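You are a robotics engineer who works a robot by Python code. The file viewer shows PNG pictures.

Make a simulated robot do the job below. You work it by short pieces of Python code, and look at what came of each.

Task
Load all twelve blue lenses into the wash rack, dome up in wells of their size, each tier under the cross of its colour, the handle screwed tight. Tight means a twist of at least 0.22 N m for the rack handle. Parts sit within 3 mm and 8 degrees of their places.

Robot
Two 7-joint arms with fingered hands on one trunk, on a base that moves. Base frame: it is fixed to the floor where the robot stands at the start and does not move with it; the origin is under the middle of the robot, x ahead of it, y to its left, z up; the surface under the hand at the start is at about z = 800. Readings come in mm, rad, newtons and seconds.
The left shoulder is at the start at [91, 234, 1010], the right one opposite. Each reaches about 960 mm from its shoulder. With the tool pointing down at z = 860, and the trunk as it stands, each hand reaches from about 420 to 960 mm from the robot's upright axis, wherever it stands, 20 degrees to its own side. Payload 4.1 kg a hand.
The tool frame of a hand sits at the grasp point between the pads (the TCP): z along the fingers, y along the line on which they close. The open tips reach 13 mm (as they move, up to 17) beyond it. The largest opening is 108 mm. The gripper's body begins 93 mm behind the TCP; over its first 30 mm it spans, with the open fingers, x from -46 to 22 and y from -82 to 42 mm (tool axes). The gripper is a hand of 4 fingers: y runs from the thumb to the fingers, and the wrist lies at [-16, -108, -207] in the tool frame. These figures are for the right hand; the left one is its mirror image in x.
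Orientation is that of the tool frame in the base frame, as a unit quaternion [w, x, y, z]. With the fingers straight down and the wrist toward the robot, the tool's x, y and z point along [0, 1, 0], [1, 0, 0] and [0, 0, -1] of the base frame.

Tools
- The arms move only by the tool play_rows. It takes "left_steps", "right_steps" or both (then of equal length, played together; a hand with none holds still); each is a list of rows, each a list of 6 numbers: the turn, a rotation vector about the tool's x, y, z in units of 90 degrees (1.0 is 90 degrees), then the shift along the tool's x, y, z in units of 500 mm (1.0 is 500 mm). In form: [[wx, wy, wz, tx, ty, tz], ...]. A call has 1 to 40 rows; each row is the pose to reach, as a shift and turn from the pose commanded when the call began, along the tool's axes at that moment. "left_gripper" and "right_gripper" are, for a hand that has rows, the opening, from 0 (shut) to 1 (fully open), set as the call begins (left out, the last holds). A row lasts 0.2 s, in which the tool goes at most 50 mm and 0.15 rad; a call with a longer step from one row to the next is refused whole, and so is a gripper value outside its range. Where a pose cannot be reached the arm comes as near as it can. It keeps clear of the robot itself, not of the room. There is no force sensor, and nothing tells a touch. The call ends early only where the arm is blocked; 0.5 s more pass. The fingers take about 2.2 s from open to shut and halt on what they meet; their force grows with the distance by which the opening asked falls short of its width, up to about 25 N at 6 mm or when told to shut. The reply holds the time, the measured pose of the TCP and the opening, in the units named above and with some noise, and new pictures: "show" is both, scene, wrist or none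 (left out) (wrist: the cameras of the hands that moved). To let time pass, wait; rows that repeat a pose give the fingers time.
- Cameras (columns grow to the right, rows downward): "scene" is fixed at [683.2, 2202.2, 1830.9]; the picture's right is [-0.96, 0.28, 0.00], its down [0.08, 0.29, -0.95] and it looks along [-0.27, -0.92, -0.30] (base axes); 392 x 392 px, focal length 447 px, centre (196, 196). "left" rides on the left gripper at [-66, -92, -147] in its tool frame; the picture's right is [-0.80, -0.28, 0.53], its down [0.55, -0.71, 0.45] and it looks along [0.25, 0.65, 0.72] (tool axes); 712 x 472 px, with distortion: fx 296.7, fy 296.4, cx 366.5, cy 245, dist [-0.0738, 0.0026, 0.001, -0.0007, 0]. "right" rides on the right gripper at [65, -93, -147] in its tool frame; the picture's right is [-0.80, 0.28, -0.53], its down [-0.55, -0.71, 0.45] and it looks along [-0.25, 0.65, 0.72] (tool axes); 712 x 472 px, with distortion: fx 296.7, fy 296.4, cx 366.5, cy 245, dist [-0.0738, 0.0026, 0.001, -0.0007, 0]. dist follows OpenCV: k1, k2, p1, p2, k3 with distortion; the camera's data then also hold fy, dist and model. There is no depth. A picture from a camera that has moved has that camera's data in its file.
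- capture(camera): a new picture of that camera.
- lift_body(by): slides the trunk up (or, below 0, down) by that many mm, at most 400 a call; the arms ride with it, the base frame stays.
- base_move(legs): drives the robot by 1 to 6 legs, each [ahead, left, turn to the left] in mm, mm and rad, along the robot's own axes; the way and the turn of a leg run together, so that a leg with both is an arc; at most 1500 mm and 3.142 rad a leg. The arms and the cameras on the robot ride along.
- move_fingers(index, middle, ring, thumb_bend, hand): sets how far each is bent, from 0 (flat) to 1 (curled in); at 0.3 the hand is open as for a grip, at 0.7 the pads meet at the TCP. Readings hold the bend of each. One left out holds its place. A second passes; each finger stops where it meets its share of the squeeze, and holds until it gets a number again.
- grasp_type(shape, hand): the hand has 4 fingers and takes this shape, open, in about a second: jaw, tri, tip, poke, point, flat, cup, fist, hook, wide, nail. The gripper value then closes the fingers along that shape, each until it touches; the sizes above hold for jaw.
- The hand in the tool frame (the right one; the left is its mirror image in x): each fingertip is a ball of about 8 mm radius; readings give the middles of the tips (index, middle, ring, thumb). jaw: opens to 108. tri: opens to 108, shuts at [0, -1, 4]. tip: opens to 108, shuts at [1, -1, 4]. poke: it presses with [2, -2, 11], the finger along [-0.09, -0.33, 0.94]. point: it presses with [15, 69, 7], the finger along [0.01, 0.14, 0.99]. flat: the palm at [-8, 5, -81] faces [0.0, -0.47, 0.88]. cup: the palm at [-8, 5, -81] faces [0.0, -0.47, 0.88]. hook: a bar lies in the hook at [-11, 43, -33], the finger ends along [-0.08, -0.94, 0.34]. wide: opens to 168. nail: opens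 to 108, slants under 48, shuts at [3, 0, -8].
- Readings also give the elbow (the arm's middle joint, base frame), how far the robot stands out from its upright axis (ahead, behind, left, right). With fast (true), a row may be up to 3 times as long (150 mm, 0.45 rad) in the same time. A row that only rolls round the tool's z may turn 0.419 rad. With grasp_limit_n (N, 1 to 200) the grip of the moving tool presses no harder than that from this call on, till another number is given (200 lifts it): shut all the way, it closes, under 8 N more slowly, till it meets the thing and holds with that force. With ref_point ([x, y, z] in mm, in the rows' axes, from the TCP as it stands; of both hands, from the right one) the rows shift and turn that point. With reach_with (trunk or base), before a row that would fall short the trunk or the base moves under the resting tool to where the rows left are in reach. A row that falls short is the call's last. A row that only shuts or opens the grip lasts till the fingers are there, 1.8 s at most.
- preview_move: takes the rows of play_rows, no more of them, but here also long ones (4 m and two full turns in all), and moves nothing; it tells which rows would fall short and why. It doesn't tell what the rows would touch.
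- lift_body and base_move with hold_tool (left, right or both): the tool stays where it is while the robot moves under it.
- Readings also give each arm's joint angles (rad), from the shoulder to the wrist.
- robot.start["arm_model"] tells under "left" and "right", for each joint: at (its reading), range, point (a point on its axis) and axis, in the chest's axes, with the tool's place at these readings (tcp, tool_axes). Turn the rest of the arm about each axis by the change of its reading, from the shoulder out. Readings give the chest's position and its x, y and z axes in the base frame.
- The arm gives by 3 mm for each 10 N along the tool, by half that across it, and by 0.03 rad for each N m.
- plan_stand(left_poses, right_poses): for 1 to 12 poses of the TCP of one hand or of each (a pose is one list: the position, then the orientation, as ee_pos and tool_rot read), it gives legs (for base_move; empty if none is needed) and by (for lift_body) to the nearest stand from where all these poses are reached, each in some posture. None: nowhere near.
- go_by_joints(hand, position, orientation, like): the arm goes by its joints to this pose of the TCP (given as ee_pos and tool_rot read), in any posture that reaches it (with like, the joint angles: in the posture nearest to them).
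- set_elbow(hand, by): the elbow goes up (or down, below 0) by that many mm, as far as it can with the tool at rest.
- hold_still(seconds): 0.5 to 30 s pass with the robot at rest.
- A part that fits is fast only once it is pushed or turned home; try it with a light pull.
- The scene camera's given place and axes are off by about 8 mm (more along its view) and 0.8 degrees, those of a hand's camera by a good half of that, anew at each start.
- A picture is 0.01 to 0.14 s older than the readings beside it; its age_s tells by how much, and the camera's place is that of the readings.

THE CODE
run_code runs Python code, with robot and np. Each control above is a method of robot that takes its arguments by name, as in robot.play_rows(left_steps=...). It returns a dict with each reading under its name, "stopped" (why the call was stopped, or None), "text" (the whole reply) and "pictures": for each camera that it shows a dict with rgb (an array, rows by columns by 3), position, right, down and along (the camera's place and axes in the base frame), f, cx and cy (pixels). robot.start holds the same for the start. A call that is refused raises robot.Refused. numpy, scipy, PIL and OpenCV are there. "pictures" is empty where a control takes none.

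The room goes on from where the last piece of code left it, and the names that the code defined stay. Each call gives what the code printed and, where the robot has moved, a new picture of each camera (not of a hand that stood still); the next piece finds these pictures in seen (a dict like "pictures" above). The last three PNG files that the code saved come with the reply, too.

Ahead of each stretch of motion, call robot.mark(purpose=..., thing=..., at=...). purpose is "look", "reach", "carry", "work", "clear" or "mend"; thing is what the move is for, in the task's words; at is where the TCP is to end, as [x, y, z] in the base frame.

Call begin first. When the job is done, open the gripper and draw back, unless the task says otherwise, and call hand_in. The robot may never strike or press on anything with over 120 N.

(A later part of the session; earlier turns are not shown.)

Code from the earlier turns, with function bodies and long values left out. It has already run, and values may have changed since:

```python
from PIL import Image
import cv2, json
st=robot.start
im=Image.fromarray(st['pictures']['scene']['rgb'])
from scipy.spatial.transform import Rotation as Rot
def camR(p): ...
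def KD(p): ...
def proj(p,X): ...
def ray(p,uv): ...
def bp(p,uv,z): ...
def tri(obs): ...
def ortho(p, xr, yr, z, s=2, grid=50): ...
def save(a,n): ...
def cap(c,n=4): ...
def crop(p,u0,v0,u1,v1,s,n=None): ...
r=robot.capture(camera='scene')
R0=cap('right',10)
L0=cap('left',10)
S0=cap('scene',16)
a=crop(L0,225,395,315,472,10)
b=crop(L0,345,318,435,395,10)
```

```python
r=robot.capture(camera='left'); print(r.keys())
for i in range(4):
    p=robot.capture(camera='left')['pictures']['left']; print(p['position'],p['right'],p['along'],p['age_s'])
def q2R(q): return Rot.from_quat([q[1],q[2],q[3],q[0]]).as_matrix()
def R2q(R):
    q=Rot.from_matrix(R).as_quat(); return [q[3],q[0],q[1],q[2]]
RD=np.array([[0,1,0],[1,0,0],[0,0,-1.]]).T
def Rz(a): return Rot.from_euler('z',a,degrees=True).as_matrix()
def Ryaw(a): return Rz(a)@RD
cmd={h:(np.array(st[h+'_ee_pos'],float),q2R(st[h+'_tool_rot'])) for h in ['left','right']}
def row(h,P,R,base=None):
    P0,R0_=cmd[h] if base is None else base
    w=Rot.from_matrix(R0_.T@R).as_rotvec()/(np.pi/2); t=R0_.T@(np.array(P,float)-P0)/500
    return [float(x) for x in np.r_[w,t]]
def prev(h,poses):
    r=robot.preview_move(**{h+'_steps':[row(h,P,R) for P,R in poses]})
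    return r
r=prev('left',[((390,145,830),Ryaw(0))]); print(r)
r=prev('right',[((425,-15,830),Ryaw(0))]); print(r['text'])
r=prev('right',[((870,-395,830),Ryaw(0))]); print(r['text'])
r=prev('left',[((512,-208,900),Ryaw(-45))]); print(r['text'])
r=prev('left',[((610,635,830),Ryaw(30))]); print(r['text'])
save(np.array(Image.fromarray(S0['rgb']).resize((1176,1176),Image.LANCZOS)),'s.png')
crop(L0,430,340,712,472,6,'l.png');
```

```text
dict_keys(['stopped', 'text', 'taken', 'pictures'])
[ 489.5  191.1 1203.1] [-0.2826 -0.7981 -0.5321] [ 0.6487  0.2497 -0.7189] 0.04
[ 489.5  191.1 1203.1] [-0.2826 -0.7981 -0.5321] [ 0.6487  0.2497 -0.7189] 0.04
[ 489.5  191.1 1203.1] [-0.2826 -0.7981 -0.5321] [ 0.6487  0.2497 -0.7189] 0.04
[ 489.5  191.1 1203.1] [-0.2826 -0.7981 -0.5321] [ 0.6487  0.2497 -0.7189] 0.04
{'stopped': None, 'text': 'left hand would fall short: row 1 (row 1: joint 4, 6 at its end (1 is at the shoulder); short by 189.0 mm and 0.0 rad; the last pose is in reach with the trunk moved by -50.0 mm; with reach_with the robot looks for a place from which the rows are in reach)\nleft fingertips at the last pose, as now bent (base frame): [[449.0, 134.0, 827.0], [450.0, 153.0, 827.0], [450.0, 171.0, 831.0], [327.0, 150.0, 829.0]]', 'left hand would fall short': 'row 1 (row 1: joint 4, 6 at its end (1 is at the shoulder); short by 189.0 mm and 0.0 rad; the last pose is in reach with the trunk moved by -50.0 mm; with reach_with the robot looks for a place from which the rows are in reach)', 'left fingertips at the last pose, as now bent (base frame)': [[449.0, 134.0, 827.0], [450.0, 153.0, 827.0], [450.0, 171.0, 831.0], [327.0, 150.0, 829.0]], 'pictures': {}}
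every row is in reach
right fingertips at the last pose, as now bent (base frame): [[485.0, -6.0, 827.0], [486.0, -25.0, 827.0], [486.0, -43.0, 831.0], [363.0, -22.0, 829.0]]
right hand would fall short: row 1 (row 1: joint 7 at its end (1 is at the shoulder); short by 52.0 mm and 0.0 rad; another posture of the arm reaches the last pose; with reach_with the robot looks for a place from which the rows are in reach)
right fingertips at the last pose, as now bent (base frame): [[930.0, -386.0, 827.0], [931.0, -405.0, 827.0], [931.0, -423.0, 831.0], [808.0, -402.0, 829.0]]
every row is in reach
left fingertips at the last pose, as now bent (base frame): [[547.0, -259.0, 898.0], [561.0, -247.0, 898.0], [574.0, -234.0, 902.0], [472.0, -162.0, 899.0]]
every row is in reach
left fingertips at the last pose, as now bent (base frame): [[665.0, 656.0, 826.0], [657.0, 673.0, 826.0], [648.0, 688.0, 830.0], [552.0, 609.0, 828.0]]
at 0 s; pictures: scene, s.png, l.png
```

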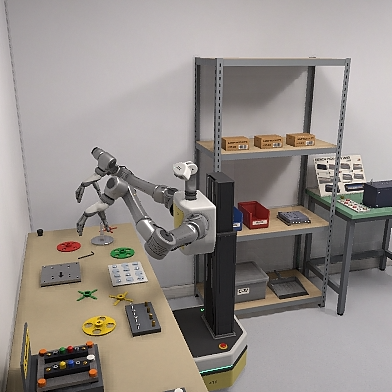

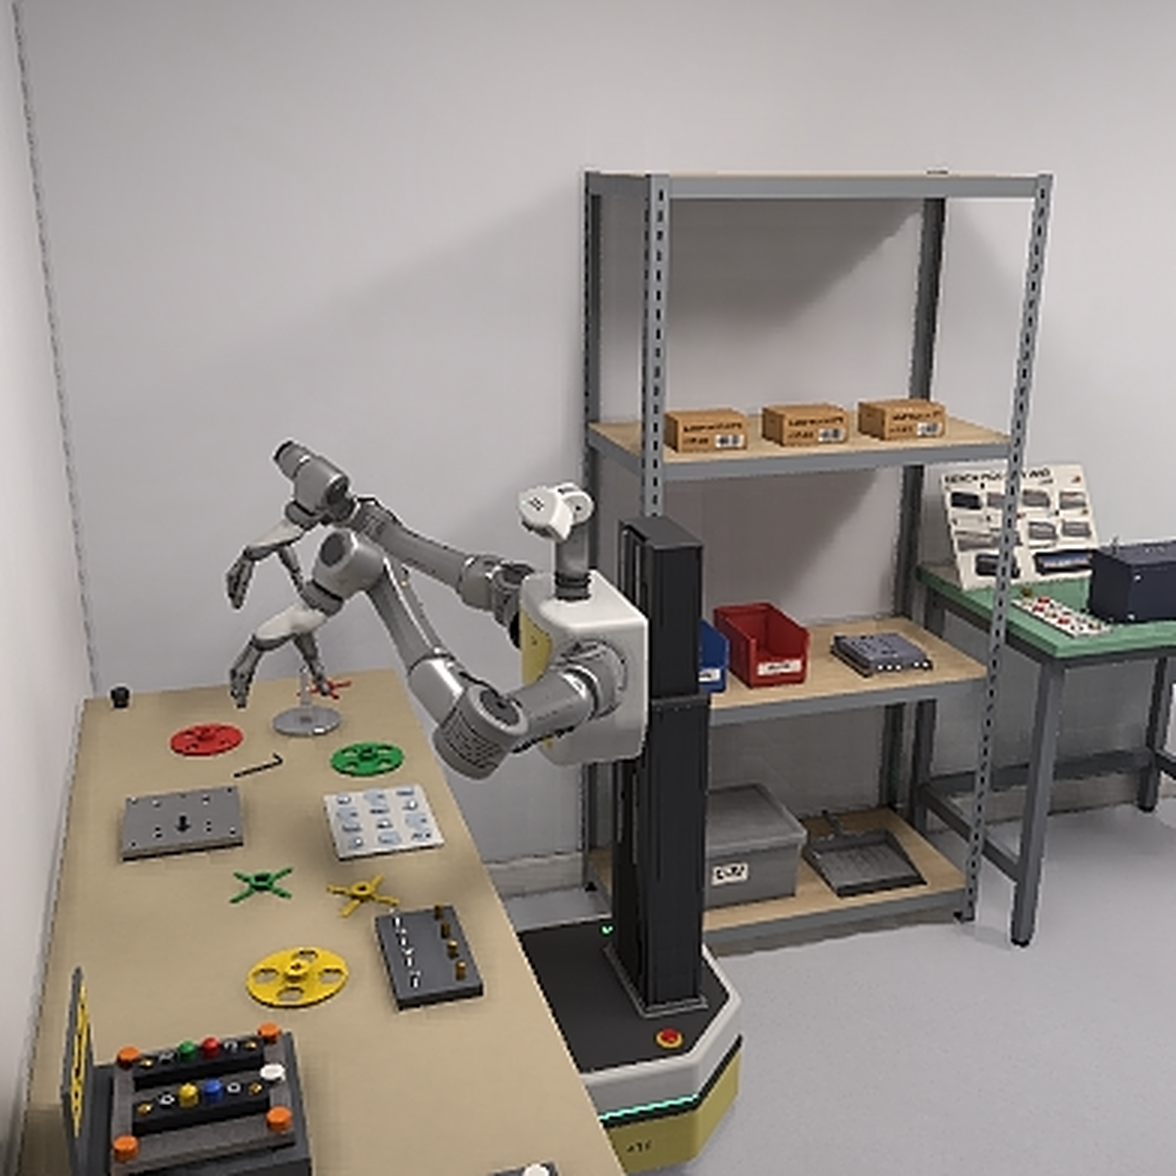

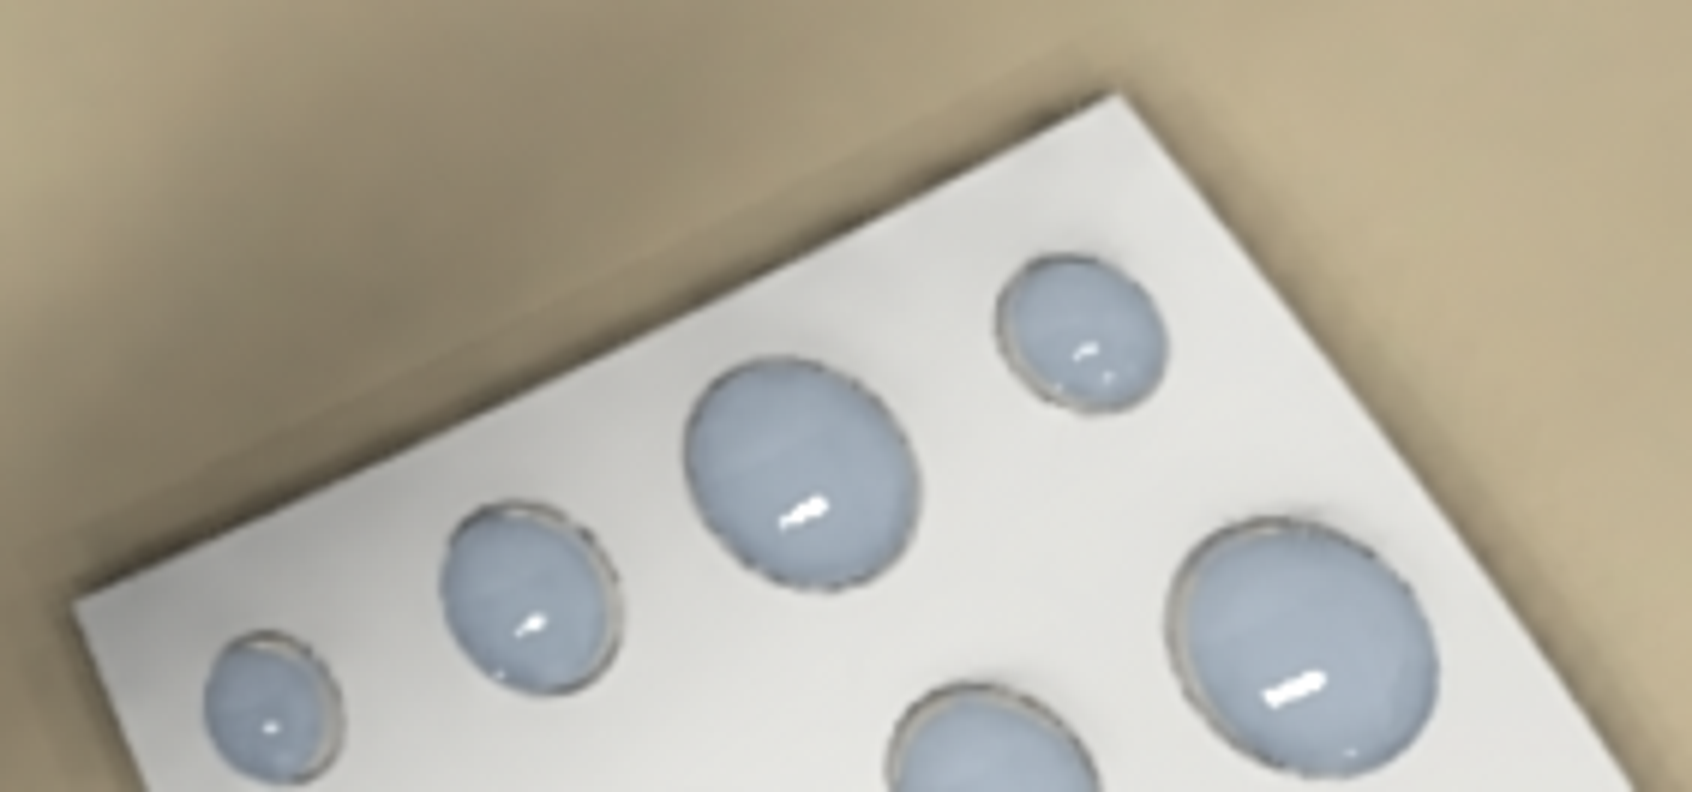

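```python
from scipy.optimize import least_squares
AM=st['arm_model']
def fk(h,q,pts=False):
    m=AM[h]; Rr=np.eye(3); t=np.zeros(3); P=[]
    for i in range(7):
        p=np.array(m['point'][i]); a=np.array(m['axis'][i]); a=a/np.linalg.norm(a)
        P.append(Rr@p+t)
        Ri=Rot.from_rotvec(a*(q[i]-m['at'][i])).as_matrix()
        t=Rr@(p-Ri@p)+t; Rr=Rr@Ri
    X=Rr@np.array(m['tcp'])+t; Rt=Rr@np.array(m['tool_axes']).T
    return (X,Rt,np.array(P)) if pts else (X,Rt)
def jac(h,q):
    m=AM[h]; Rr=np.eye(3); t=np.zeros(3); P=[];A=[]
    for i in range(7):
        p=np.array(m['point'][i]); a=np.array(m['axis'][i]); a=a/np.linalg.norm(a)
        P.append(Rr@p+t);A.append(Rr@a)
        Ri=cv2.Rodrigues(a*(q[i]-m['at'][i]))[0]
        t=Rr@(p-Ri@p)+t; Rr=Rr@Ri
    X=Rr@np.array(m['tcp'])+t; Rt=Rr@np.array(m['tool_axes']).T
    A=np.array(A);P=np.array(P)
    return X,Rt,np.vstack([np.cross(A,X-P).T/300,A.T]),P
def ik(h,P,R,q0,chest=(3.1,0,993.8),n=80):
    rg=np.array(AM[h]['range']); q=np.array(q0,float); P=np.array(P,float)-np.array(chest)
    for it in range(n):
        X,Rt,J,Pj=jac(h,q)
        e=np.r_[(P-X)/300,cv2.Rodrigues(R@Rt.T)[0].ravel()]
        Jp=J.T@np.linalg.inv(J@J.T+1e-4*np.eye(6))
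        g=np.exp(-(q-rg[:,0])/0.2)-np.exp(-(rg[:,1]-q)/0.2)
        dq=Jp@e+(np.eye(7)-Jp@J)@g*(0.3 if it<n-8 else 0)
        dq*=min(1,0.2/max(np.abs(dq).max(),1e-9))
        q=np.clip(q+dq,rg[:,0],rg[:,1])
    m=np.minimum(q-rg[:,0],rg[:,1]-q)
    return q,np.linalg.norm(e)*300,m.min(),int(m.argmin())+1,Pj[3]+np.array(chest)
qL=np.array(st['left_joint angles']);qR=np.array(st['right_joint angles'])
keys=[('left',(390,145,825),0),('left',(390,145,825),-30),('left',(390,305,825),0),('left',(390,305,825),-30),('left',(395,15,825),-30),('left',(395,15,825),0),('left',(730,-210,825),-30),('left',(730,-210,825),0),('left',(640,665,825),30),('left',(640,665,825),0),('left',(512,-208,950),-45),('left',(390,145,900),0),
('right',(425,-15,825),0),('right',(512,-208,850),0),('right',(512,-208,950),0),('right',(700,-180,825),0),('right',(465,-375,825),0),('right',(870,-395,825),0),('right',(870,-395,825),-30)]
for ch in [(3,0,994),(3,0,944),(3,0,1100),(-60,0,994),(-60,0,1100),(-100,0,1050)]:
    print(ch)
    for h,P,y in keys:
        q,e,m,j,el=ik(h,P,Ryaw(y),qL if h=='left' else qR,ch)
        print('  ',h,P,y,'err %.0f margin %.2f j%d'%(e,m,j),np.round(q,2),np.round(el))
print(bp(S0,[(196,298),(322,306),(341,315)],0))
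```

```text
-0.96  0.95] [ 460.  146. 1060.]
   left (730, -210, 825) 0 err 0 margin 0.41 j2 [ 1.57  0.01 -1.56  1.    0.97 -1.18  1.51] [ 448.   98. 1080.]
   left (640, 665, 825) 30 err 0 margin 0.99 j4 [ 0.55  1.42 -0.71  1.52  0.98 -0.93  0.93] [ 198.  602. 1064.]
   left (640, 665, 825) 0 err 0 margin 1.13 j4 [ 0.55  1.41 -0.61  1.38  1.45 -0.82  0.07] [ 199.  602. 1065.]
   left (512, -208, 950) -45 err 0 margin 0.55 j4 [ 1.63  0.38 -1.35  1.96  1.01 -1.21  1.26] [ 474.  222. 1153.]
   left (390, 145, 900) 0 err 236 margin 0.00 j4 [ 1.24  1.23 -1.44  2.51  0.69 -1.76  2.  ] [ 331.  533. 1126.]
   right (425, -15, 825) 0 err 0 margin 0.26 j4 [ 1.87  0.51 -1.81  2.25 -2.16  1.36 -0.85] [ 455. -246. 1245.]
   right (512, -208, 850) 0 err 0 margin 0.26 j4 [ 1.12  1.24 -1.09  2.25 -2.23  1.35 -1.81] [ 320. -542. 1109.]
   right (512, -208, 950) 0 err 0 margin 0.28 j4 [ 1.37  1.33 -1.09  2.24 -1.97  1.38 -1.87] [ 311. -542. 1181.]
   right (700, -180, 825) 0 err 0 margin 0.70 j5 [ 1.25  0.95 -1.22  1.58 -2.16  1.11 -2.12] [ 399. -461. 1092.]
   right (465, -375, 825) 0 err 0 margin 0.29 j4 [ 0.37  1.67 -0.56  2.22 -2.13  0.91 -2.19] [ 136. -617. 1137.]
   right (870, -395, 825) 0 err 100 margin 0.00 j7 [ 1.24  0.75 -1.05  0.39 -1.61  0.84 -3.  ] [ 433. -399. 1062.]
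   right (870, -395, 825) -30 err 0 margin 0.47 j4 [ 1.31  0.73 -1.13  0.5  -2.05  0.97 -2.48] [ 441. -387. 1079.]
(-60, 0, 994)
   left (390, 145, 825) 0 err 124 margin 0.00 j4 [ 1.42  1.21 -1.42  2.51  0.87 -1.58  1.91] [ 286.  513. 1064.]
   left (390, 145, 825) -30 err 90 margin 0.00 j4 [ 0.85  1.12 -0.76  2.51  0.96 -1.5   1.1 ] [246. 540. 925.]
   left (390, 305, 825) 0 err 96 margin 0.00 j4 [ 0.37  1.48 -0.34  2.51  0.94 -1.44  1.29] [ 98. 613. 973.]
   left (390, 305, 825) -30 err 37 margin 0.00 j4 [ 0.21  1.57 -0.15  2.51  1.25 -1.05  0.65] [  65.  619. 1000.]
   left (395, 15, 825) -30 err 27 margin 0.00 j4 [ 1.42  0.88 -1.35  2.51  0.86 -1.42  1.53] [ 362.  422. 1026.]
   left (395, 15, 825) 0 err 22 margin 0.00 j4 [ 1.91  0.76 -1.78  2.51  1.   -1.42  2.3 ] [ 364.  334. 1175.]
   left (730, -210, 825) -30 err 0 margin 0.39 j2 [ 1.7  -0.01 -1.39  0.63  1.39 -0.94  0.55] [ 379.   76. 1027.]
   left (730, -210, 825) 0 err 4 margin 0.24 j2 [ 1.82 -0.16 -1.76  0.46  1.55 -1.04  1.11] [ 339.    8. 1025.]
   left (640, 665, 825) 30 err 0 margin 0.88 j6 [ 0.89  1.34 -0.76  1.3   1.09 -1.13  0.73] [201. 577. 987.]
   left (640, 665, 825) 0 err 0 margin 0.92 j6 [ 0.9   1.32 -0.65  1.13  1.45 -1.08 -0.04] [209. 573. 986.]
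   left (512, -208, 950) -45 err 0 margin 0.78 j4 [ 1.78  0.41 -1.23  1.73  1.28 -1.2   1.  ] [ 400.  217. 1111.]
   left (390, 145, 900) 0 err 109 margin 0.00 j4 [ 1.62  1.28 -1.29  2.51  1.19 -1.54  1.85] [ 266.  513. 1127.]
   right (425, -15, 825) 0 err 0 margin 0.40 j4 [ 1.91  0.74 -1.61  2.12 -1.94  1.33 -1.28] [ 364. -326. 1178.]
   right (512, -208, 850) 0 err 0 margin 0.48 j4 [ 1.38  1.26 -1.11  2.03 -1.97  1.33 -2.  ] [ 269. -528. 1069.]
   right (512, -208, 950) 0 err 0 margin 0.57 j4 [ 1.63  1.31 -1.18  1.94 -1.75  1.38 -2.1 ] [ 255. -520. 1132.]
   right (700, -180, 825) 0 err 0 margin 0.65 j7 [ 1.43  0.91 -1.21  1.32 -1.96  1.14 -2.36] [ 356. -431. 1039.]
   right (465, -375, 825) 0 err 0 margin 0.46 j4 [ 0.73  1.65 -0.63  2.05 -1.84  1.06 -2.4 ] [ 106. -608. 1054.]
   right (870, -395, 825) 0 err 271 margin 0.00 j5 [ 1.41  0.55  0.65  0.25 -2.86  1.17 -2.99] [ 389. -359. 1050.]
   right (870, -395, 825) -30 err 156 margin 0.00 j5 [ 1.43  0.52  0.24  0.25 -2.86  1.14 -2.82] [ 399. -324. 1056.]
(-60, 0, 1100)
   left (390, 145, 825) 0 err 69 margin 0.00 j4 [ 1.07  1.05 -1.5   2.51  0.45 -1.65  1.85] [ 292.  504. 1046.]
   left (390, 145, 825) -30 err 50 margin 0.00 j4 [ 0.64  1.05 -0.98  2.51  0.57 -1.39  1.03] [213. 536. 959.]
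   left (390, 305, 825) 0 err 56 margin 0.00 j4 [ 0.28  1.38 -0.68  2.51  0.51 -1.33  1.32] [  92.  606. 1023.]
   left (390, 305, 825) -30 err 9 margin 0.00 j4 [ 0.23  1.53 -0.6   2.51  0.81 -0.86  0.74] [  69.  618. 1077.]
   left (395, 15, 825) -30 err 0 margin 0.03 j4 [ 1.12  0.78 -1.44  2.48  0.51 -1.45  1.45] [ 347.  421. 1014.]
   left (395, 15, 825) 0 err 0 margin 0.03 j4 [ 1.63  0.65 -1.89  2.48  0.68 -1.53  2.34] [ 398.  326. 1164.]
   left (730, -210, 825) -30 err 0 margin 0.28 j2 [ 1.6  -0.13 -1.59  0.47  1.49 -0.76  0.51] [ 363.   51. 1077.]
   left (730, -210, 825) 0 err 14 margin 0.12 j2 [ 1.65 -0.28 -1.91  0.3   1.58 -0.93  1.1 ] [ 350.   27. 1088.]
   left (640, 665, 825) 30 err 0 margin 1.04 j6 [ 0.74  1.25 -0.77  1.26  0.99 -0.97  0.79] [ 200.  571. 1042.]
   left (640, 665, 825) 0 err 0 margin 1.06 j4 [ 0.77  1.24 -0.67  1.09  1.43 -0.91 -0.07] [ 208.  568. 1045.]
   left (512, -208, 950) -45 err 0 margin 0.74 j4 [ 1.59  0.36 -1.31  1.78  1.05 -1.17  1.07] [ 411.  221. 1136.]
   left (390, 145, 900) 0 err 118 margin 0.00 j4 [ 1.34  1.17 -1.49  2.51  0.73 -1.59  1.92] [ 293.  511. 1142.]
   right (425, -15, 825) 0 err 0 margin 0.41 j4 [ 1.73  0.62 -1.7   2.11 -2.19  1.35 -1.14] [ 396. -304. 1206.]
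   right (512, -208, 850) 0 err 0 margin 0.47 j4 [ 1.16  1.18 -1.11  2.05 -2.2   1.27 -1.94] [ 275. -528. 1106.]
   right (512, -208, 950) 0 err 0 margin 0.48 j4 [ 1.36  1.25 -1.11  2.03 -1.98  1.33 -2.  ] [ 269. -528. 1171.]
   right (700, -180, 825) 0 err 0 margin 0.72 j7 [ 1.3   0.85 -1.25  1.3  -2.08  1.01 -2.29] [ 359. -426. 1092.]
   right (465, -375, 825) 0 err 0 margin 0.47 j4 [ 0.62  1.55 -0.75  2.05 -2.09  0.93 -2.29] [ 119. -609. 1114.]
   right (870, -395, 825) 0 err 324 margin 0.05 j7 [ 1.4   0.6   0.33  0.24 -2.61  1.01 -2.95] [ 389. -358. 1162.]
   right (870, -395, 825) -30 err 162 margin 0.00 j5 [ 1.31  0.47  0.24  0.23 -2.86  1.01 -2.78] [ 402. -319. 1108.]
(-100, 0, 1050)
   left (390, 145, 825) 0 err 40 margin 0.00 j4 [ 1.27  1.11 -1.47  2.51  0.67 -1.54  1.83] [ 263.  502. 1063.]
   left (390, 145, 825) -30 err 15 margin 0.00 j4 [ 0.81  1.08 -0.91  2.51  0.79 -1.38  1.02] [206. 532. 955.]
   left (390, 305, 825) 0 err 24 margin 0.00 j4 [ 0.47  1.38 -0.63  2.51  0.74 -1.38  1.27] [ 88. 601. 993.]
   left (390, 305, 825) -30 err 0 margin 0.05 j4 [ 0.34  1.43 -0.42  2.47  1.07 -1.05  0.61] [  58.  611. 1005.]
   left (395, 15, 825) -30 err 0 margin 0.09 j4 [ 1.23  0.82 -1.33  2.42  0.71 -1.39  1.38] [ 316.  424. 1010.]
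   left (395, 15, 825) 0 err 0 margin 0.09 j4 [ 1.7   0.73 -1.78  2.43  0.83 -1.45  2.2 ] [ 346.  346. 1153.]
   left (730, -210, 825) -30 err 48 margin 0.30 j2 [ 1.63 -0.11 -1.53  0.43  1.56 -0.83  0.4 ] [ 308.   23. 1035.]
   left (730, -210, 825) 0 err 50 margin 0.25 j2 [ 1.71 -0.15 -1.83  0.46  1.56 -0.97  1.12] [ 298.    9. 1035.]
   left (640, 665, 825) 30 err 0 margin 0.96 j6 [ 0.93  1.18 -0.81  1.08  1.04 -1.04  0.67] [ 205.  547. 1011.]
   left (640, 665, 825) 0 err 0 margin 0.82 j4 [ 0.98  1.15 -0.7   0.86  1.43 -1.02 -0.18] [ 220.  536. 1018.]
   left (512, -208, 950) -45 err 0 margin 0.76 j2 [ 1.66  0.36 -1.25  1.63  1.18 -1.16  0.92] [ 369.  212. 1116.]
   left (390, 145, 900) 0 err 57 margin 0.00 j4 [ 1.49  1.19 -1.42  2.51  0.94 -1.5   1.82] [ 252.  504. 1137.]
   right (425, -15, 825) 0 err 0 margin 0.50 j4 [ 1.74  0.71 -1.59  2.01 -2.08  1.33 -1.35] [ 346. -332. 1170.]
   right (512, -208, 850) 0 err 0 margin 0.60 j4 [ 1.27  1.17 -1.12  1.91 -2.08  1.26 -2.05] [ 247. -517. 1083.]
   right (512, -208, 950) 0 err 0 margin 0.65 j4 [ 1.48  1.23 -1.14  1.87 -1.88  1.32 -2.13] [ 240. -513. 1146.]
   right (700, -180, 825) 0 err 0 margin 0.57 j7 [ 1.39  0.81 -1.26  1.12 -1.96  1.02 -2.44] [ 333. -402. 1066.]
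   right (465, -375, 825) 0 err 0 margin 0.57 j4 [ 0.8   1.53 -0.8   1.94 -1.95  1.   -2.4 ] [ 103. -601. 1078.]
   right (870, -395, 825) 0 err 306 margin 0.00 j5 [ 1.46  0.56  0.58  0.23 -2.86  1.1  -2.99] [ 348. -355. 1129.]
   right (870, -395, 825) -30 err 294 margin 0.00 j5 [ 1.41  0.46  0.57  0.23 -2.86  1.1  -2.85] [ 360. -325. 1095.]
[[ -192.07005895  -799.31994805     0.        ]
 [-1084.40876258  -416.0538877      0.        ]
 [-1152.32335057  -266.91957212     0.        ]]
at 0 s; pictures: none, as the robot has not moved
```

```python
for yaw in (0,20,45):
  for P in [(390,145),(390,305),(490,145),(490,305),(395,-45),(395,15),(455,-45),(730,-210),(670,-150),(480,-240),(545,-175)]:
    out=[]
    for z in (820,900):
        q,e,m,j,el=ik('right',(*P,z),Ryaw(yaw),qR)
        r=prev('right',[((*P,z),Ryaw(yaw))])
        out.append('e%.0f m%.2f j%d el%s %s'%(e,m,j,np.round(el).astype(int),'OK' if 'every row' in r['text'] else r['text'][35:90]))
    print(yaw,P,' | '.join(out))
```

```text
0 (390, 145) e0 m0.59 j4 el[ 399 -115 1220] OK | e0 m0.62 j4 el[ 376 -147 1266] OK
0 (390, 305) e0 m0.31 j2 el[ 356    1 1175] OK | e0 m0.40 j2 el[ 339  -16 1224] OK
0 (490, 145) e0 m0.68 j6 el[ 435 -163 1177] OK | e0 m0.67 j6 el[ 411 -179 1227] OK
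0 (490, 305) e0 m0.34 j2 el[ 394  -25 1134] OK | e0 m0.41 j2 el[ 377  -34 1185] (row 1: the arm would meet the other arm; short by 91.0
0 (395, -45) e0 m0.11 j4 el[ 408 -297 1228] OK | e0 m0.16 j4 el[ 370 -343 1261] OK
0 (395, 15) e0 m0.24 j4 el[ 411 -230 1233] OK | e0 m0.29 j4 el[ 380 -274 1271] OK
0 (455, -45) e0 m0.25 j4 el[ 417 -343 1188] OK | e0 m0.30 j4 el[ 383 -367 1230] OK
0 (730, -210) e0 m0.68 j7 el[ 394 -468 1034] OK | e0 m0.62 j7 el[ 391 -464 1079] OK
0 (670, -150) e0 m0.75 j6 el[ 401 -457 1050] OK | e0 m0.70 j6 el[ 394 -453 1100] OK
0 (480, -240) e0 m0.17 j4 el[ 270 -572 1043] OK | e0 m0.23 j4 el[ 260 -568 1096] OK
0 (545, -175) e0 m0.38 j4 el[ 352 -510 1069] OK | e0 m0.43 j4 el[ 337 -507 1123] OK
20 (390, 145) e0 m0.50 j4 el[ 430 -164 1187] OK | e0 m0.54 j4 el[ 408 -192 1234] OK
20 (390, 305) e0 m0.39 j2 el[ 392  -36 1158] OK | e0 m0.48 j2 el[ 376  -53 1207] OK
20 (490, 145) e0 m0.71 j4 el[ 458 -216 1130] OK | e0 m0.72 j6 el[ 439 -228 1182] OK
20 (490, 305) e0 m0.44 j2 el[ 424  -66 1115] OK | e0 m0.50 j2 el[ 411  -74 1164] OK
20 (395, -45) e0 m0.06 j4 el[ 420 -384 1144] OK | e0 m0.12 j4 el[ 387 -406 1190] OK
20 (395, 15) e0 m0.18 j4 el[ 434 -301 1176] OK | e0 m0.23 j4 el[ 404 -332 1219] OK
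20 (455, -45) e0 m0.22 j4 el[ 417 -416 1103] OK | e0 m0.28 j4 el[ 393 -424 1157] OK
20 (730, -210) e0 m0.20 j7 el[ 384 -479 1054] OK | e0 m0.15 j7 el[ 382 -476 1077] OK
20 (670, -150) e0 m0.49 j7 el[ 387 -476 1041] OK | e0 m0.43 j7 el[ 384 -473 1078] OK
20 (480, -240) e0 m0.25 j4 el[ 237 -590 1021] OK | e0 m0.30 j4 el[ 238 -586 1058] OK
20 (545, -175) e0 m0.42 j4 el[ 327 -536 1026] OK | e0 m0.47 j4 el[ 324 -533 1073] OK
45 (390, 145) e0 m0.45 j4 el[ 465 -234 1106] OK | e0 m0.50 j4 el[ 448 -247 1160] OK
45 (390, 305) e0 m0.49 j2 el[ 432  -85 1116] OK | e0 m0.55 j2 el[ 420  -96 1164] OK
45 (490, 145) e0 m0.70 j4 el[ 470 -270 1065] OK | e0 m0.74 j4 el[ 460 -273 1115] OK
45 (490, 305) e0 m0.52 j2 el[ 450 -110 1081] OK | e0 m0.57 j2 el[ 441 -114 1126] OK
45 (395, -45) e0 m0.10 j4 el[ 403 -457 1026] OK | e0 m0.16 j4 el[ 393 -458 1089] OK
45 (395, 15) e0 m0.19 j4 el[ 441 -384 1061] OK | e0 m0.24 j4 el[ 425 -391 1121] OK
45 (455, -45) e0 m0.28 j4 el[ 397 -465 1030] OK | e0 m0.33 j4 el[ 392 -464 1078] OK
45 (730, -210) e154 m0.00 j7 el[ 392 -467  963] (row 1: joint 7 at its end (1 is at the shoulder); shor | e147 m0.00 j7 el[ 401 -459  998] (row 1: joint 7 at its end (1 is at the shoulder); shor
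45 (670, -150) e62 m0.00 j7 el[ 383 -483 1000] (row 1: joint 7 at its end (1 is at the shoulder); shor | e61 m0.00 j7 el[ 391 -474 1017] (row 1: joint 7 at its end (1 is at the shoulder); shor
45 (480, -240) e21 m0.00 j7 el[ 222 -596  999] (row 1: joint 7 at its end (1 is at the shoulder); shor | e13 m0.00 j7 el[ 256 -579  959] (row 1: joint 7 at its end (1 is at the shoulder); shor
45 (545, -175) e0 m0.05 j7 el[ 310 -547 1046] OK | e0 m0.03 j7 el[ 321 -541 1021] OK
at 0 s; pictures: scene
```

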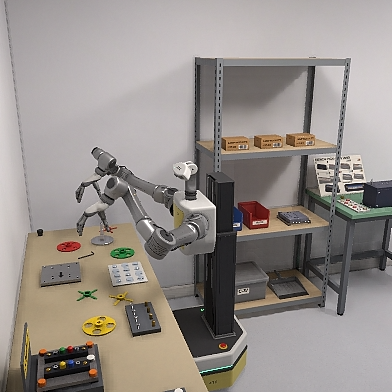

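```python
from scipy.spatial.transform import Slerp
last=st; LOG=[]; VIEWS=[]
def dense(h,wps,blend=40):
    P=[cmd[h][0]]+[np.array(w[0],float) for w in wps]; Rs=[cmd[h][1]]+[w[1] for w in wps]
    n=len(P); sl=Slerp(np.arange(n),Rot.from_matrix(np.array(Rs)))
    L=[max(np.linalg.norm(P[i+1]-P[i]),1e-6) for i in range(n-1)]
    bl=[blend]*n if np.isscalar(blend) else [0]+list(blend)+[0]
    ts=np.linspace(0,1,40)[1:]
    pts=[P[0]];us=[0.]
    cur=P[0];cu=0.
    for i in range(1,n):
        if i<n-1:
            a=min(bl[i]/L[i-1],0.5 if i>1 else 0.75); b=min(bl[i]/L[i],0.5 if i<n-2 else 0.75)
            A=P[i]+(P[i-1]-P[i])*a;B=P[i]+(P[i+1]-P[i])*b;ua=i-a;ub=i+b
            for t in ts: pts.append(cur+(A-cur)*t);us.append(cu+(ua-cu)*t)
            for t in ts:
                pts.append((1-t)**2*A+2*t*(1-t)*P[i]+t*t*B);us.append((1-t)**2*ua+2*t*(1-t)*i+t*t*ub)
            cur=B;cu=ub
        else:
            for t in ts: pts.append(cur+(P[i]-cur)*t);us.append(cu+(i-cu)*t)
    return np.array(pts),np.clip(np.array(us),0,n-1),sl
def plan(h,wps,v=42,w=0.13,v0=14,v1=6,acc=12,blend=40,n=None):
    pts,us,sl=dense(h,wps,blend)
    Rr=sl(us); dth=(Rr[:-1].inv()*Rr[1:]).magnitude()
    ds=np.maximum(np.linalg.norm(np.diff(pts,axis=0),axis=1),dth*v/w)+1e-9
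    s=np.r_[0,np.cumsum(ds)]; sm=(s[1:]+s[:-1])/2
    sp=np.minimum(v,np.minimum(np.sqrt(v0**2*0.5+2*acc*sm),np.sqrt(v1**2*0.5+2*acc*0.7*(s[-1]-sm))))
    T=np.r_[0,np.cumsum(ds/sp)]
    N=max(1,int(np.ceil(T[-1]-0.05))) if n is None else n
    tt=np.arange(1,N+1)/N*T[-1]
    Pn=np.c_[[np.interp(tt,T,pts[:,k]) for k in range(3)]].T
    Rn=sl(np.interp(tt,T,us)).as_matrix()
    return list(zip(Pn,Rn))
def meas(h,r=None):
    r=r or last
    return np.array(r[h+'_ee_pos'],float),q2R(r[h+'_tool_rot'])
def yawof(R): return np.degrees(np.arctan2(R[1,1],R[0,1]))
def report(h):
    P,R=meas(h); e=P-cmd[h][0]; w=Rot.from_matrix(R@cmd[h][1].T).as_rotvec()
    print(h,'t',last['time_s'],'pos',P,'yaw %.1f'%yawof(R),'err',np.round(e,1),'rot(mrad)',np.round(w*1000),'grip',last[h+'_grip_width'],last[h+'_shape'],'q',np.round(last[h+'_joint angles'],2))
def play(paths,grip={},show=None,**kw):
    global last
    N=max(len(p) for p in paths.values()); a={}
    for h,p in paths.items():
        p=list(p)+[p[-1]]*(N-len(p)); a[h+'_steps']=[row(h,P,R) for P,R in p]
        if grip.get(h) is not None: a[h+'_gripper']=float(grip[h])
    if show: a['show']=show
    r=robot.play_rows(**a,**kw); last=r; LOG.append(r)
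    if r['stopped']: print('STOPPED',r['stopped'],r['text'])
    for h,p in paths.items():
        cmd[h]=(np.array(p[-1][0],float),p[-1][1]); report(h)
    extra=[k for k in r if k not in st and k!='pictures']
    if extra: print({k:r[k] for k in extra})
    return r
def pv(paths):
    N=max(len(p) for p in paths.values()); a={}
    for h,p in paths.items():
        p=list(p)+[p[-1]]*(N-len(p)); a[h+'_steps']=[row(h,P,R) for P,R in p]
    r=robot.preview_move(**a); ok='every row is in reach' in r['text'] and 'short' not in r['text']
    print(N,'rows','OK' if ok else r['text']); return ok
def snap(h,name=None):
    p=dict(robot.capture(camera=h)['pictures'][h]); p['hand']=h; p['P'],p['R']=meas(h); p['cmd']=cmd[h]; p['tips']=np.array(last[h+'_fingertips']); p['name']=name
    V[name]=p; return p
V={}
for nm,p,h in (('R0',R0,'right'),('L0',L0,'left')):
    p['hand']=h;p['P'],p['R']=meas(h,st);p['cmd']=cmd[h];p['tips']=np.array(st[h+'_fingertips']);V[nm]=p
MOUNT={h:(V[n]['R'].T@(V[n]['position']-V[n]['P']),camR(V[n])@V[n]['R']) for h,n in (('right','R0'),('left','L0'))}
print(MOUNT)
def simcam(h,P,R):
    p=dict(V['R0' if h=='right' else 'L0']); p['position']=np.array(P)+R@MOUNT[h][0]; C=MOUNT[h][1]@R.T
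    p['right'],p['down'],p['along']=C; return p
def circ(c,r,z,n=60):
    a=np.linspace(0,2*np.pi,n); return np.c_[c[0]+r*np.cos(a),c[1]+r*np.sin(a),np.full(n,z)]
def drawp(img,p,X,col=(255,0,255),s=1,off=(0,0),th=1):
    uv=(proj(p,X)-np.array(off)+0.5)*s-0.5
    if (np.abs(uv)<9000).all(): cv2.polylines(img,[np.round(uv*16).astype(np.int32)],False,col,th,cv2.LINE_AA,4)
def simview(h,P,R):
    p=simcam(h,P,R); img=(p['rgb']*0.6).astype(np.uint8)
    for c,col in (((425,-15),(0,255,0)),((700,-180),(255,0,0)),((512,-208),(200,200,255)),((610,635),(255,255,0))): drawp(img,p,circ(c,65,805),col)
    for c,col in (((640,375),(0,255,0)),((465,-375),(255,0,0)),((500,455),(255,255,0)),((870,-395),(0,0,0))): drawp(img,p,circ(c,20,805),col)
    drawp(img,p,np.linspace((512,-208,805),(512,-208,915),5),(255,255,255),th=3)
    for x in (388,440,492):
        for y in (146,199,252,305): drawp(img,p,circ((x,y),15,812),(0,200,255))
    return img
c=[((440,-230,960),0),((400,-110,950),0),((400,-70,920),0),((400,130,930),0),((420,170,900),0),((450,-200,990),-20)]
ims=[simview('right',P,Ryaw(y)) for P,y in c]
for P,y in c: pv({'right':plan('right',[(P,Ryaw(y))])})
save(np.vstack([np.hstack(ims[:2]),np.hstack(ims[2:4]),np.hstack(ims[4:])]),'a.png')
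```

```text
{'right': (array([  65.3,  -92.3, -148.1]), array([[-0.7982,  0.2835, -0.5316],
       [-0.5488, -0.7062,  0.4473],
       [-0.2486,  0.6488,  0.7192]])), 'left': (array([ -66.29253105,  -94.00746895, -146.66109269]), array([[-0.7988521 , -0.2818479 ,  0.5313698 ],
       [ 0.54766621, -0.70606621,  0.44897421],
       [ 0.24868357,  0.64971643,  0.71833421]]))}
7 rows OK
9 rows OK
10 rows OK
13 rows OK
14 rows OK
7 rows OK
at 0 s; pictures: scene, a.png
```

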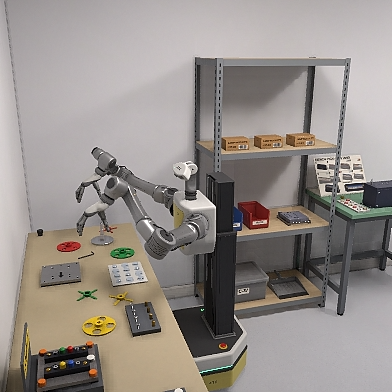

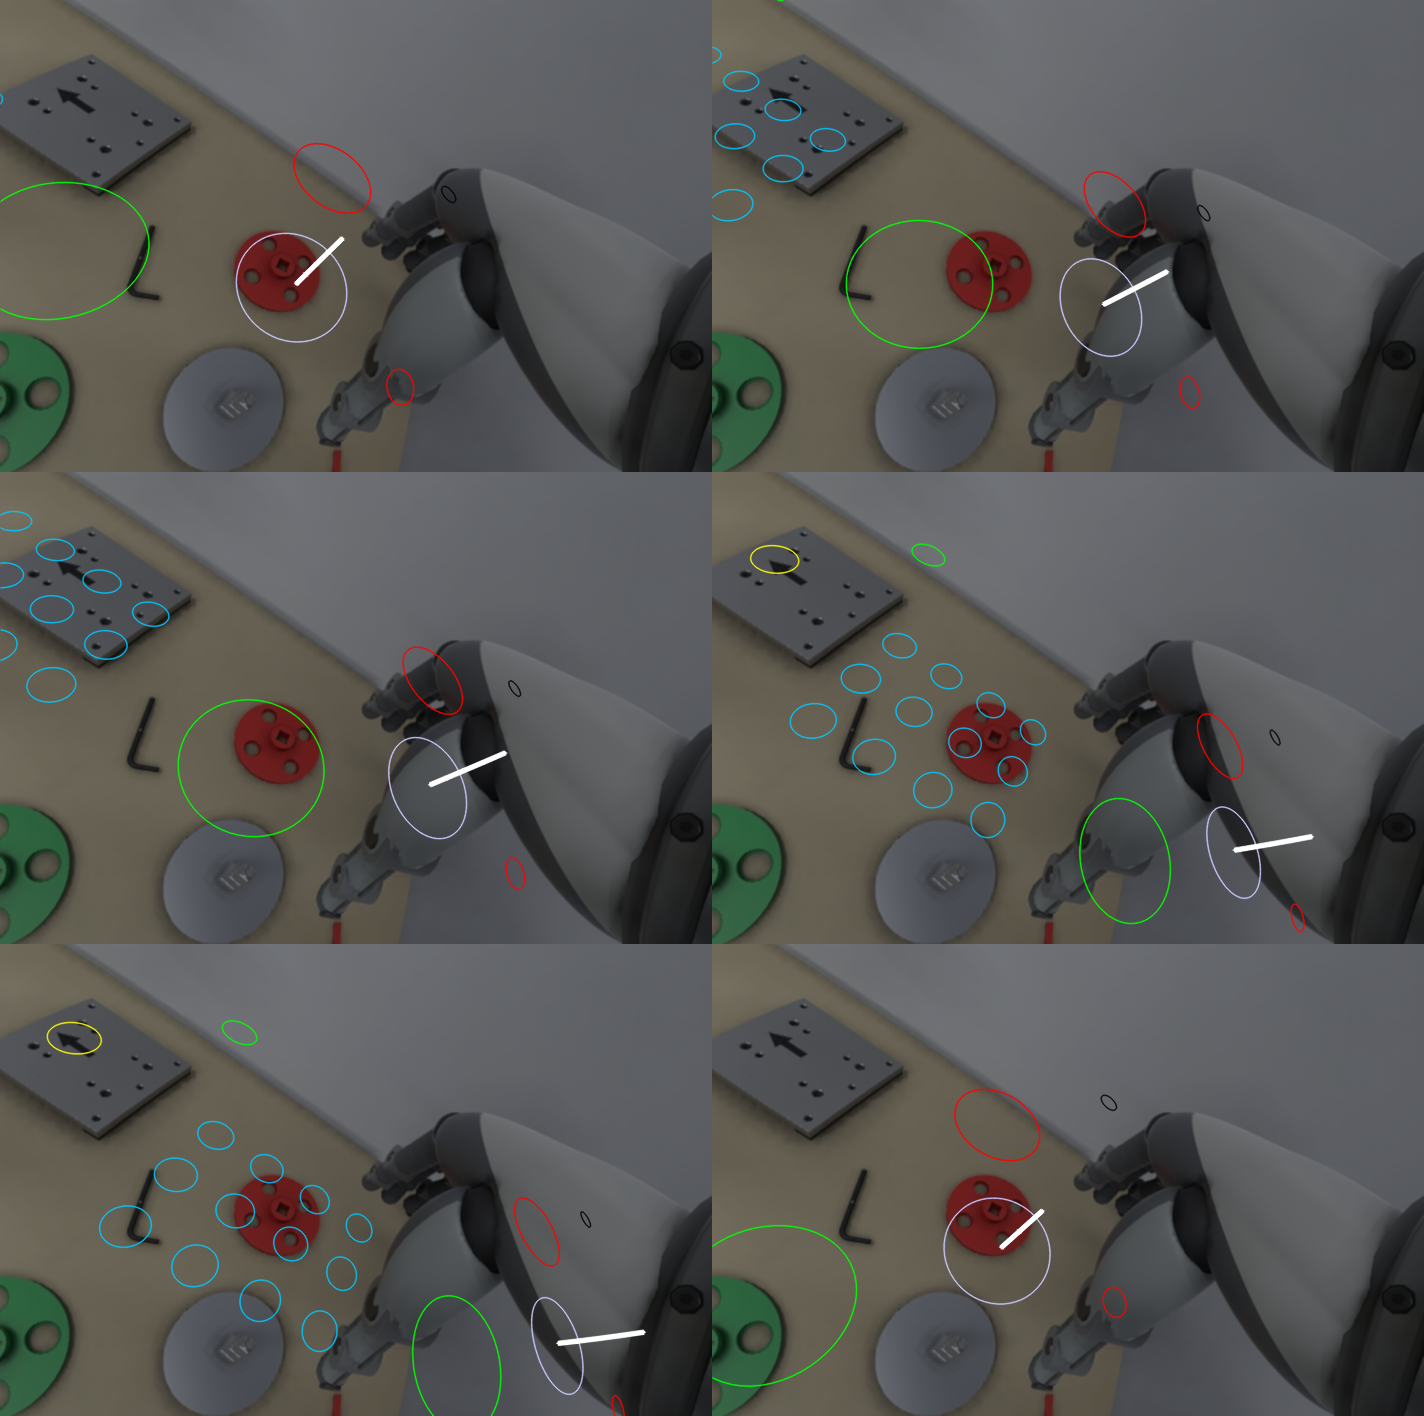

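```python
pr=plan('right',[((440,-195,975),Ryaw(-22))]); pl=plan('left',[((560,590,1000),Ryaw(0))])
if pv({'right':pr,'left':pl}):
    robot.mark(purpose='reach',thing='blue lens',at=[440,-195,975])
    last=robot.grasp_type(shape='nail',hand='right'); print(last['text'])
    robot.mark(purpose='look',thing='wash rack post and tiers',at=[440,-195,975])
    pr=plan('right',[((440,-195,975),Ryaw(-22))],n=len(pl))
    r=play({'right':pr,'left':pl},grip={'right':0.40}); print(r['text'])
    snap('right','R1'); snap('left','L1')
```

```text
11 rows OK
time_s: 0.9
left_ee_pos: [583.5, 257.9, 1056.5]
left_tool_rot: [-0.001, 0.707, 0.707, 0.0]
left_grip_width: 107.6
left_shape: jaw
left_bend: [0.3, 0.3, 0.3, 0.3]
left_fingertips: [[-8.4, 61.0, 3.6], [9.8, 61.7, 3.7], [28.4, 61.6, 0.2], [6.9, -61.0, 1.9]]
left_joint angles: [1.374, 1.239, -0.604, 2.149, 1.414, -1.791, 1.138]
left_elbow: [329.8, 523.8, 1077.4]
right_ee_pos: [567.8, -217.7, 1053.1]
right_tool_rot: [0.0, 0.707, 0.707, 0.0]
right_grip_width: 103.9
right_shape: nail
right_bend: [0.31, 0.9, 0.93, 0.31]
right_fingertips: [[0.9, 60.0, 4.6], [-10.0, -4.0, -46.0], [-28.0, -8.4, -56.8], [-6.7, -61.1, 2.1]]
right_joint angles: [1.48, 1.176, -0.63, 1.805, -1.777, 1.803, -2.272]
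right_elbow: [352.5, -504.7, 1099.1]
trunk travel left (down, up): [-500.0, 440.0]
robot x, y, heading: [-1.5, -0.8, -0.004]
stands out: [664.0, 289.0, 602.0, 585.0]
chest position: [3.0, 0.0, 993.8]
chest axes: [[1.0, 0.0, -0.0039], [0.0, 1.0, -0.0001], [0.0039, 0.0001, 1.0]]
right t 4.3 pos [ 440.1 -196.8  975.7] yaw -21.9 err [ 0.1 -1.8  0.7] rot(mrad) [2. 4. 2.] grip 42.6 nail q [ 1.79  1.29 -1.09  2.28 -1.61  1.8  -1.42]
left t 4.3 pos [ 557.   588.6 1000. ] yaw 0.0 err [-3.  -1.4  0. ] rot(mrad) [1. 1. 0.] grip 107.6 jaw q [ 0.8   1.88 -0.53  1.78  1.75 -1.14  0.3 ]
{"left joints allow a turn about the tool's z of": [1.396, -2.967], "right joints allow a turn about the tool's z of": [5.061, -1.222]}
time_s: 4.3
left_ee_pos: [557.0, 588.6, 1000.0]
left_tool_rot: [-0.001, 0.707, 0.707, 0.0]
left_grip_width: 107.6
left_shape: jaw
left_bend: [0.3, 0.3, 0.3, 0.3]
left_fingertips: [[-8.4, 61.0, 3.6], [9.8, 61.7, 3.7], [28.4, 61.6, 0.2], [6.9, -61.0, 1.9]]
left_joint angles: [0.801, 1.883, -0.532, 1.775, 1.754, -1.14, 0.297]
left_elbow: [113.4, 599.8, 1126.5]
right_ee_pos: [440.1, -196.8, 975.7]
right_tool_rot: [-0.002, 0.828, 0.56, -0.001]
right_grip_width: 42.6
right_shape: nail
right_bend: [0.6, 0.93, 0.95, 0.28]
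right_fingertips: [[1.0, 29.2, -8.7], [-9.8, -4.0, -50.1], [-27.1, -7.9, -59.4], [-0.7, -30.2, -9.3]]
right_joint angles: [1.792, 1.29, -1.091, 2.281, -1.609, 1.803, -1.421]
right_elbow: [314.8, -502.6, 1170.2]
left joints allow a turn about the tool's z of: [1.396, -2.967]
right joints allow a turn about the tool's z of: [5.061, -1.222]
trunk travel left (down, up): [-500.0, 440.0]
robot x, y, heading: [-1.5, -0.8, -0.004]
stands out: [639.0, 289.0, 675.0, 569.0]
chest position: [2.7, 0.7, 994.1]
chest axes: [[1.0, 0.0, -0.0029], [0.0, 1.0, -0.001], [0.0029, 0.001, 1.0]]
at 4 s; pictures: scene, right, left
```

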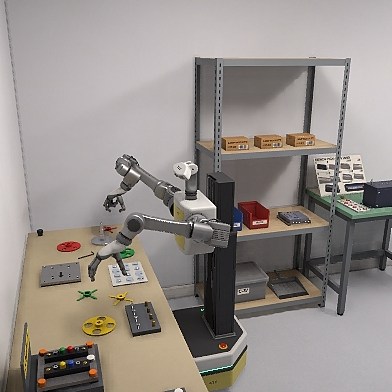

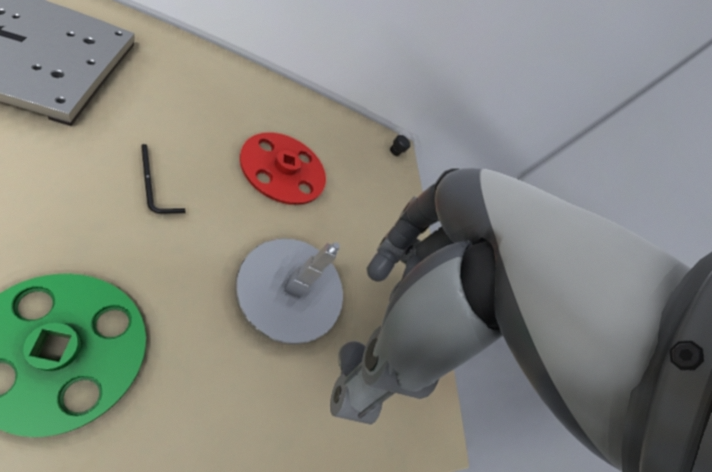

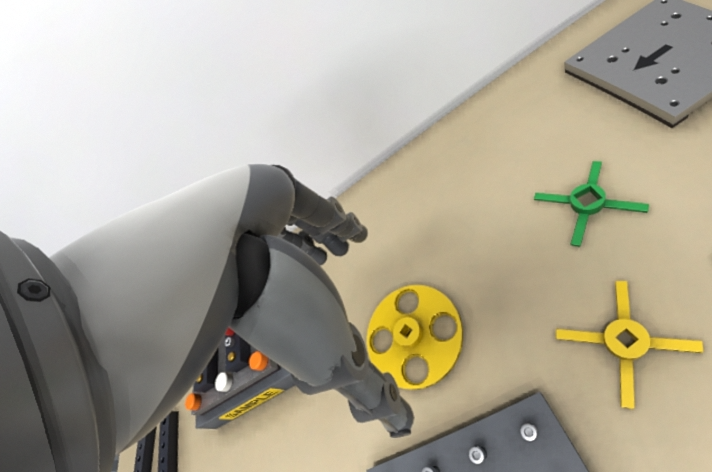

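```python
R1=V['R1'];L1=V['L1']
a=crop(R1,270,230,350,310,10); b=crop(R1,380,125,420,165,20)
save(np.hstack([a,b]),'a.png')
crop(R1,0,265,160,445,6,'b.png');
a=crop(L1,525,150,660,255,7); b=crop(L1,550,272,712,415,5.14)
save(np.hstack([a[:735],b[:735]]),'c.png')
```

```text
at 4 s; pictures: a.png, b.png, c.png
```

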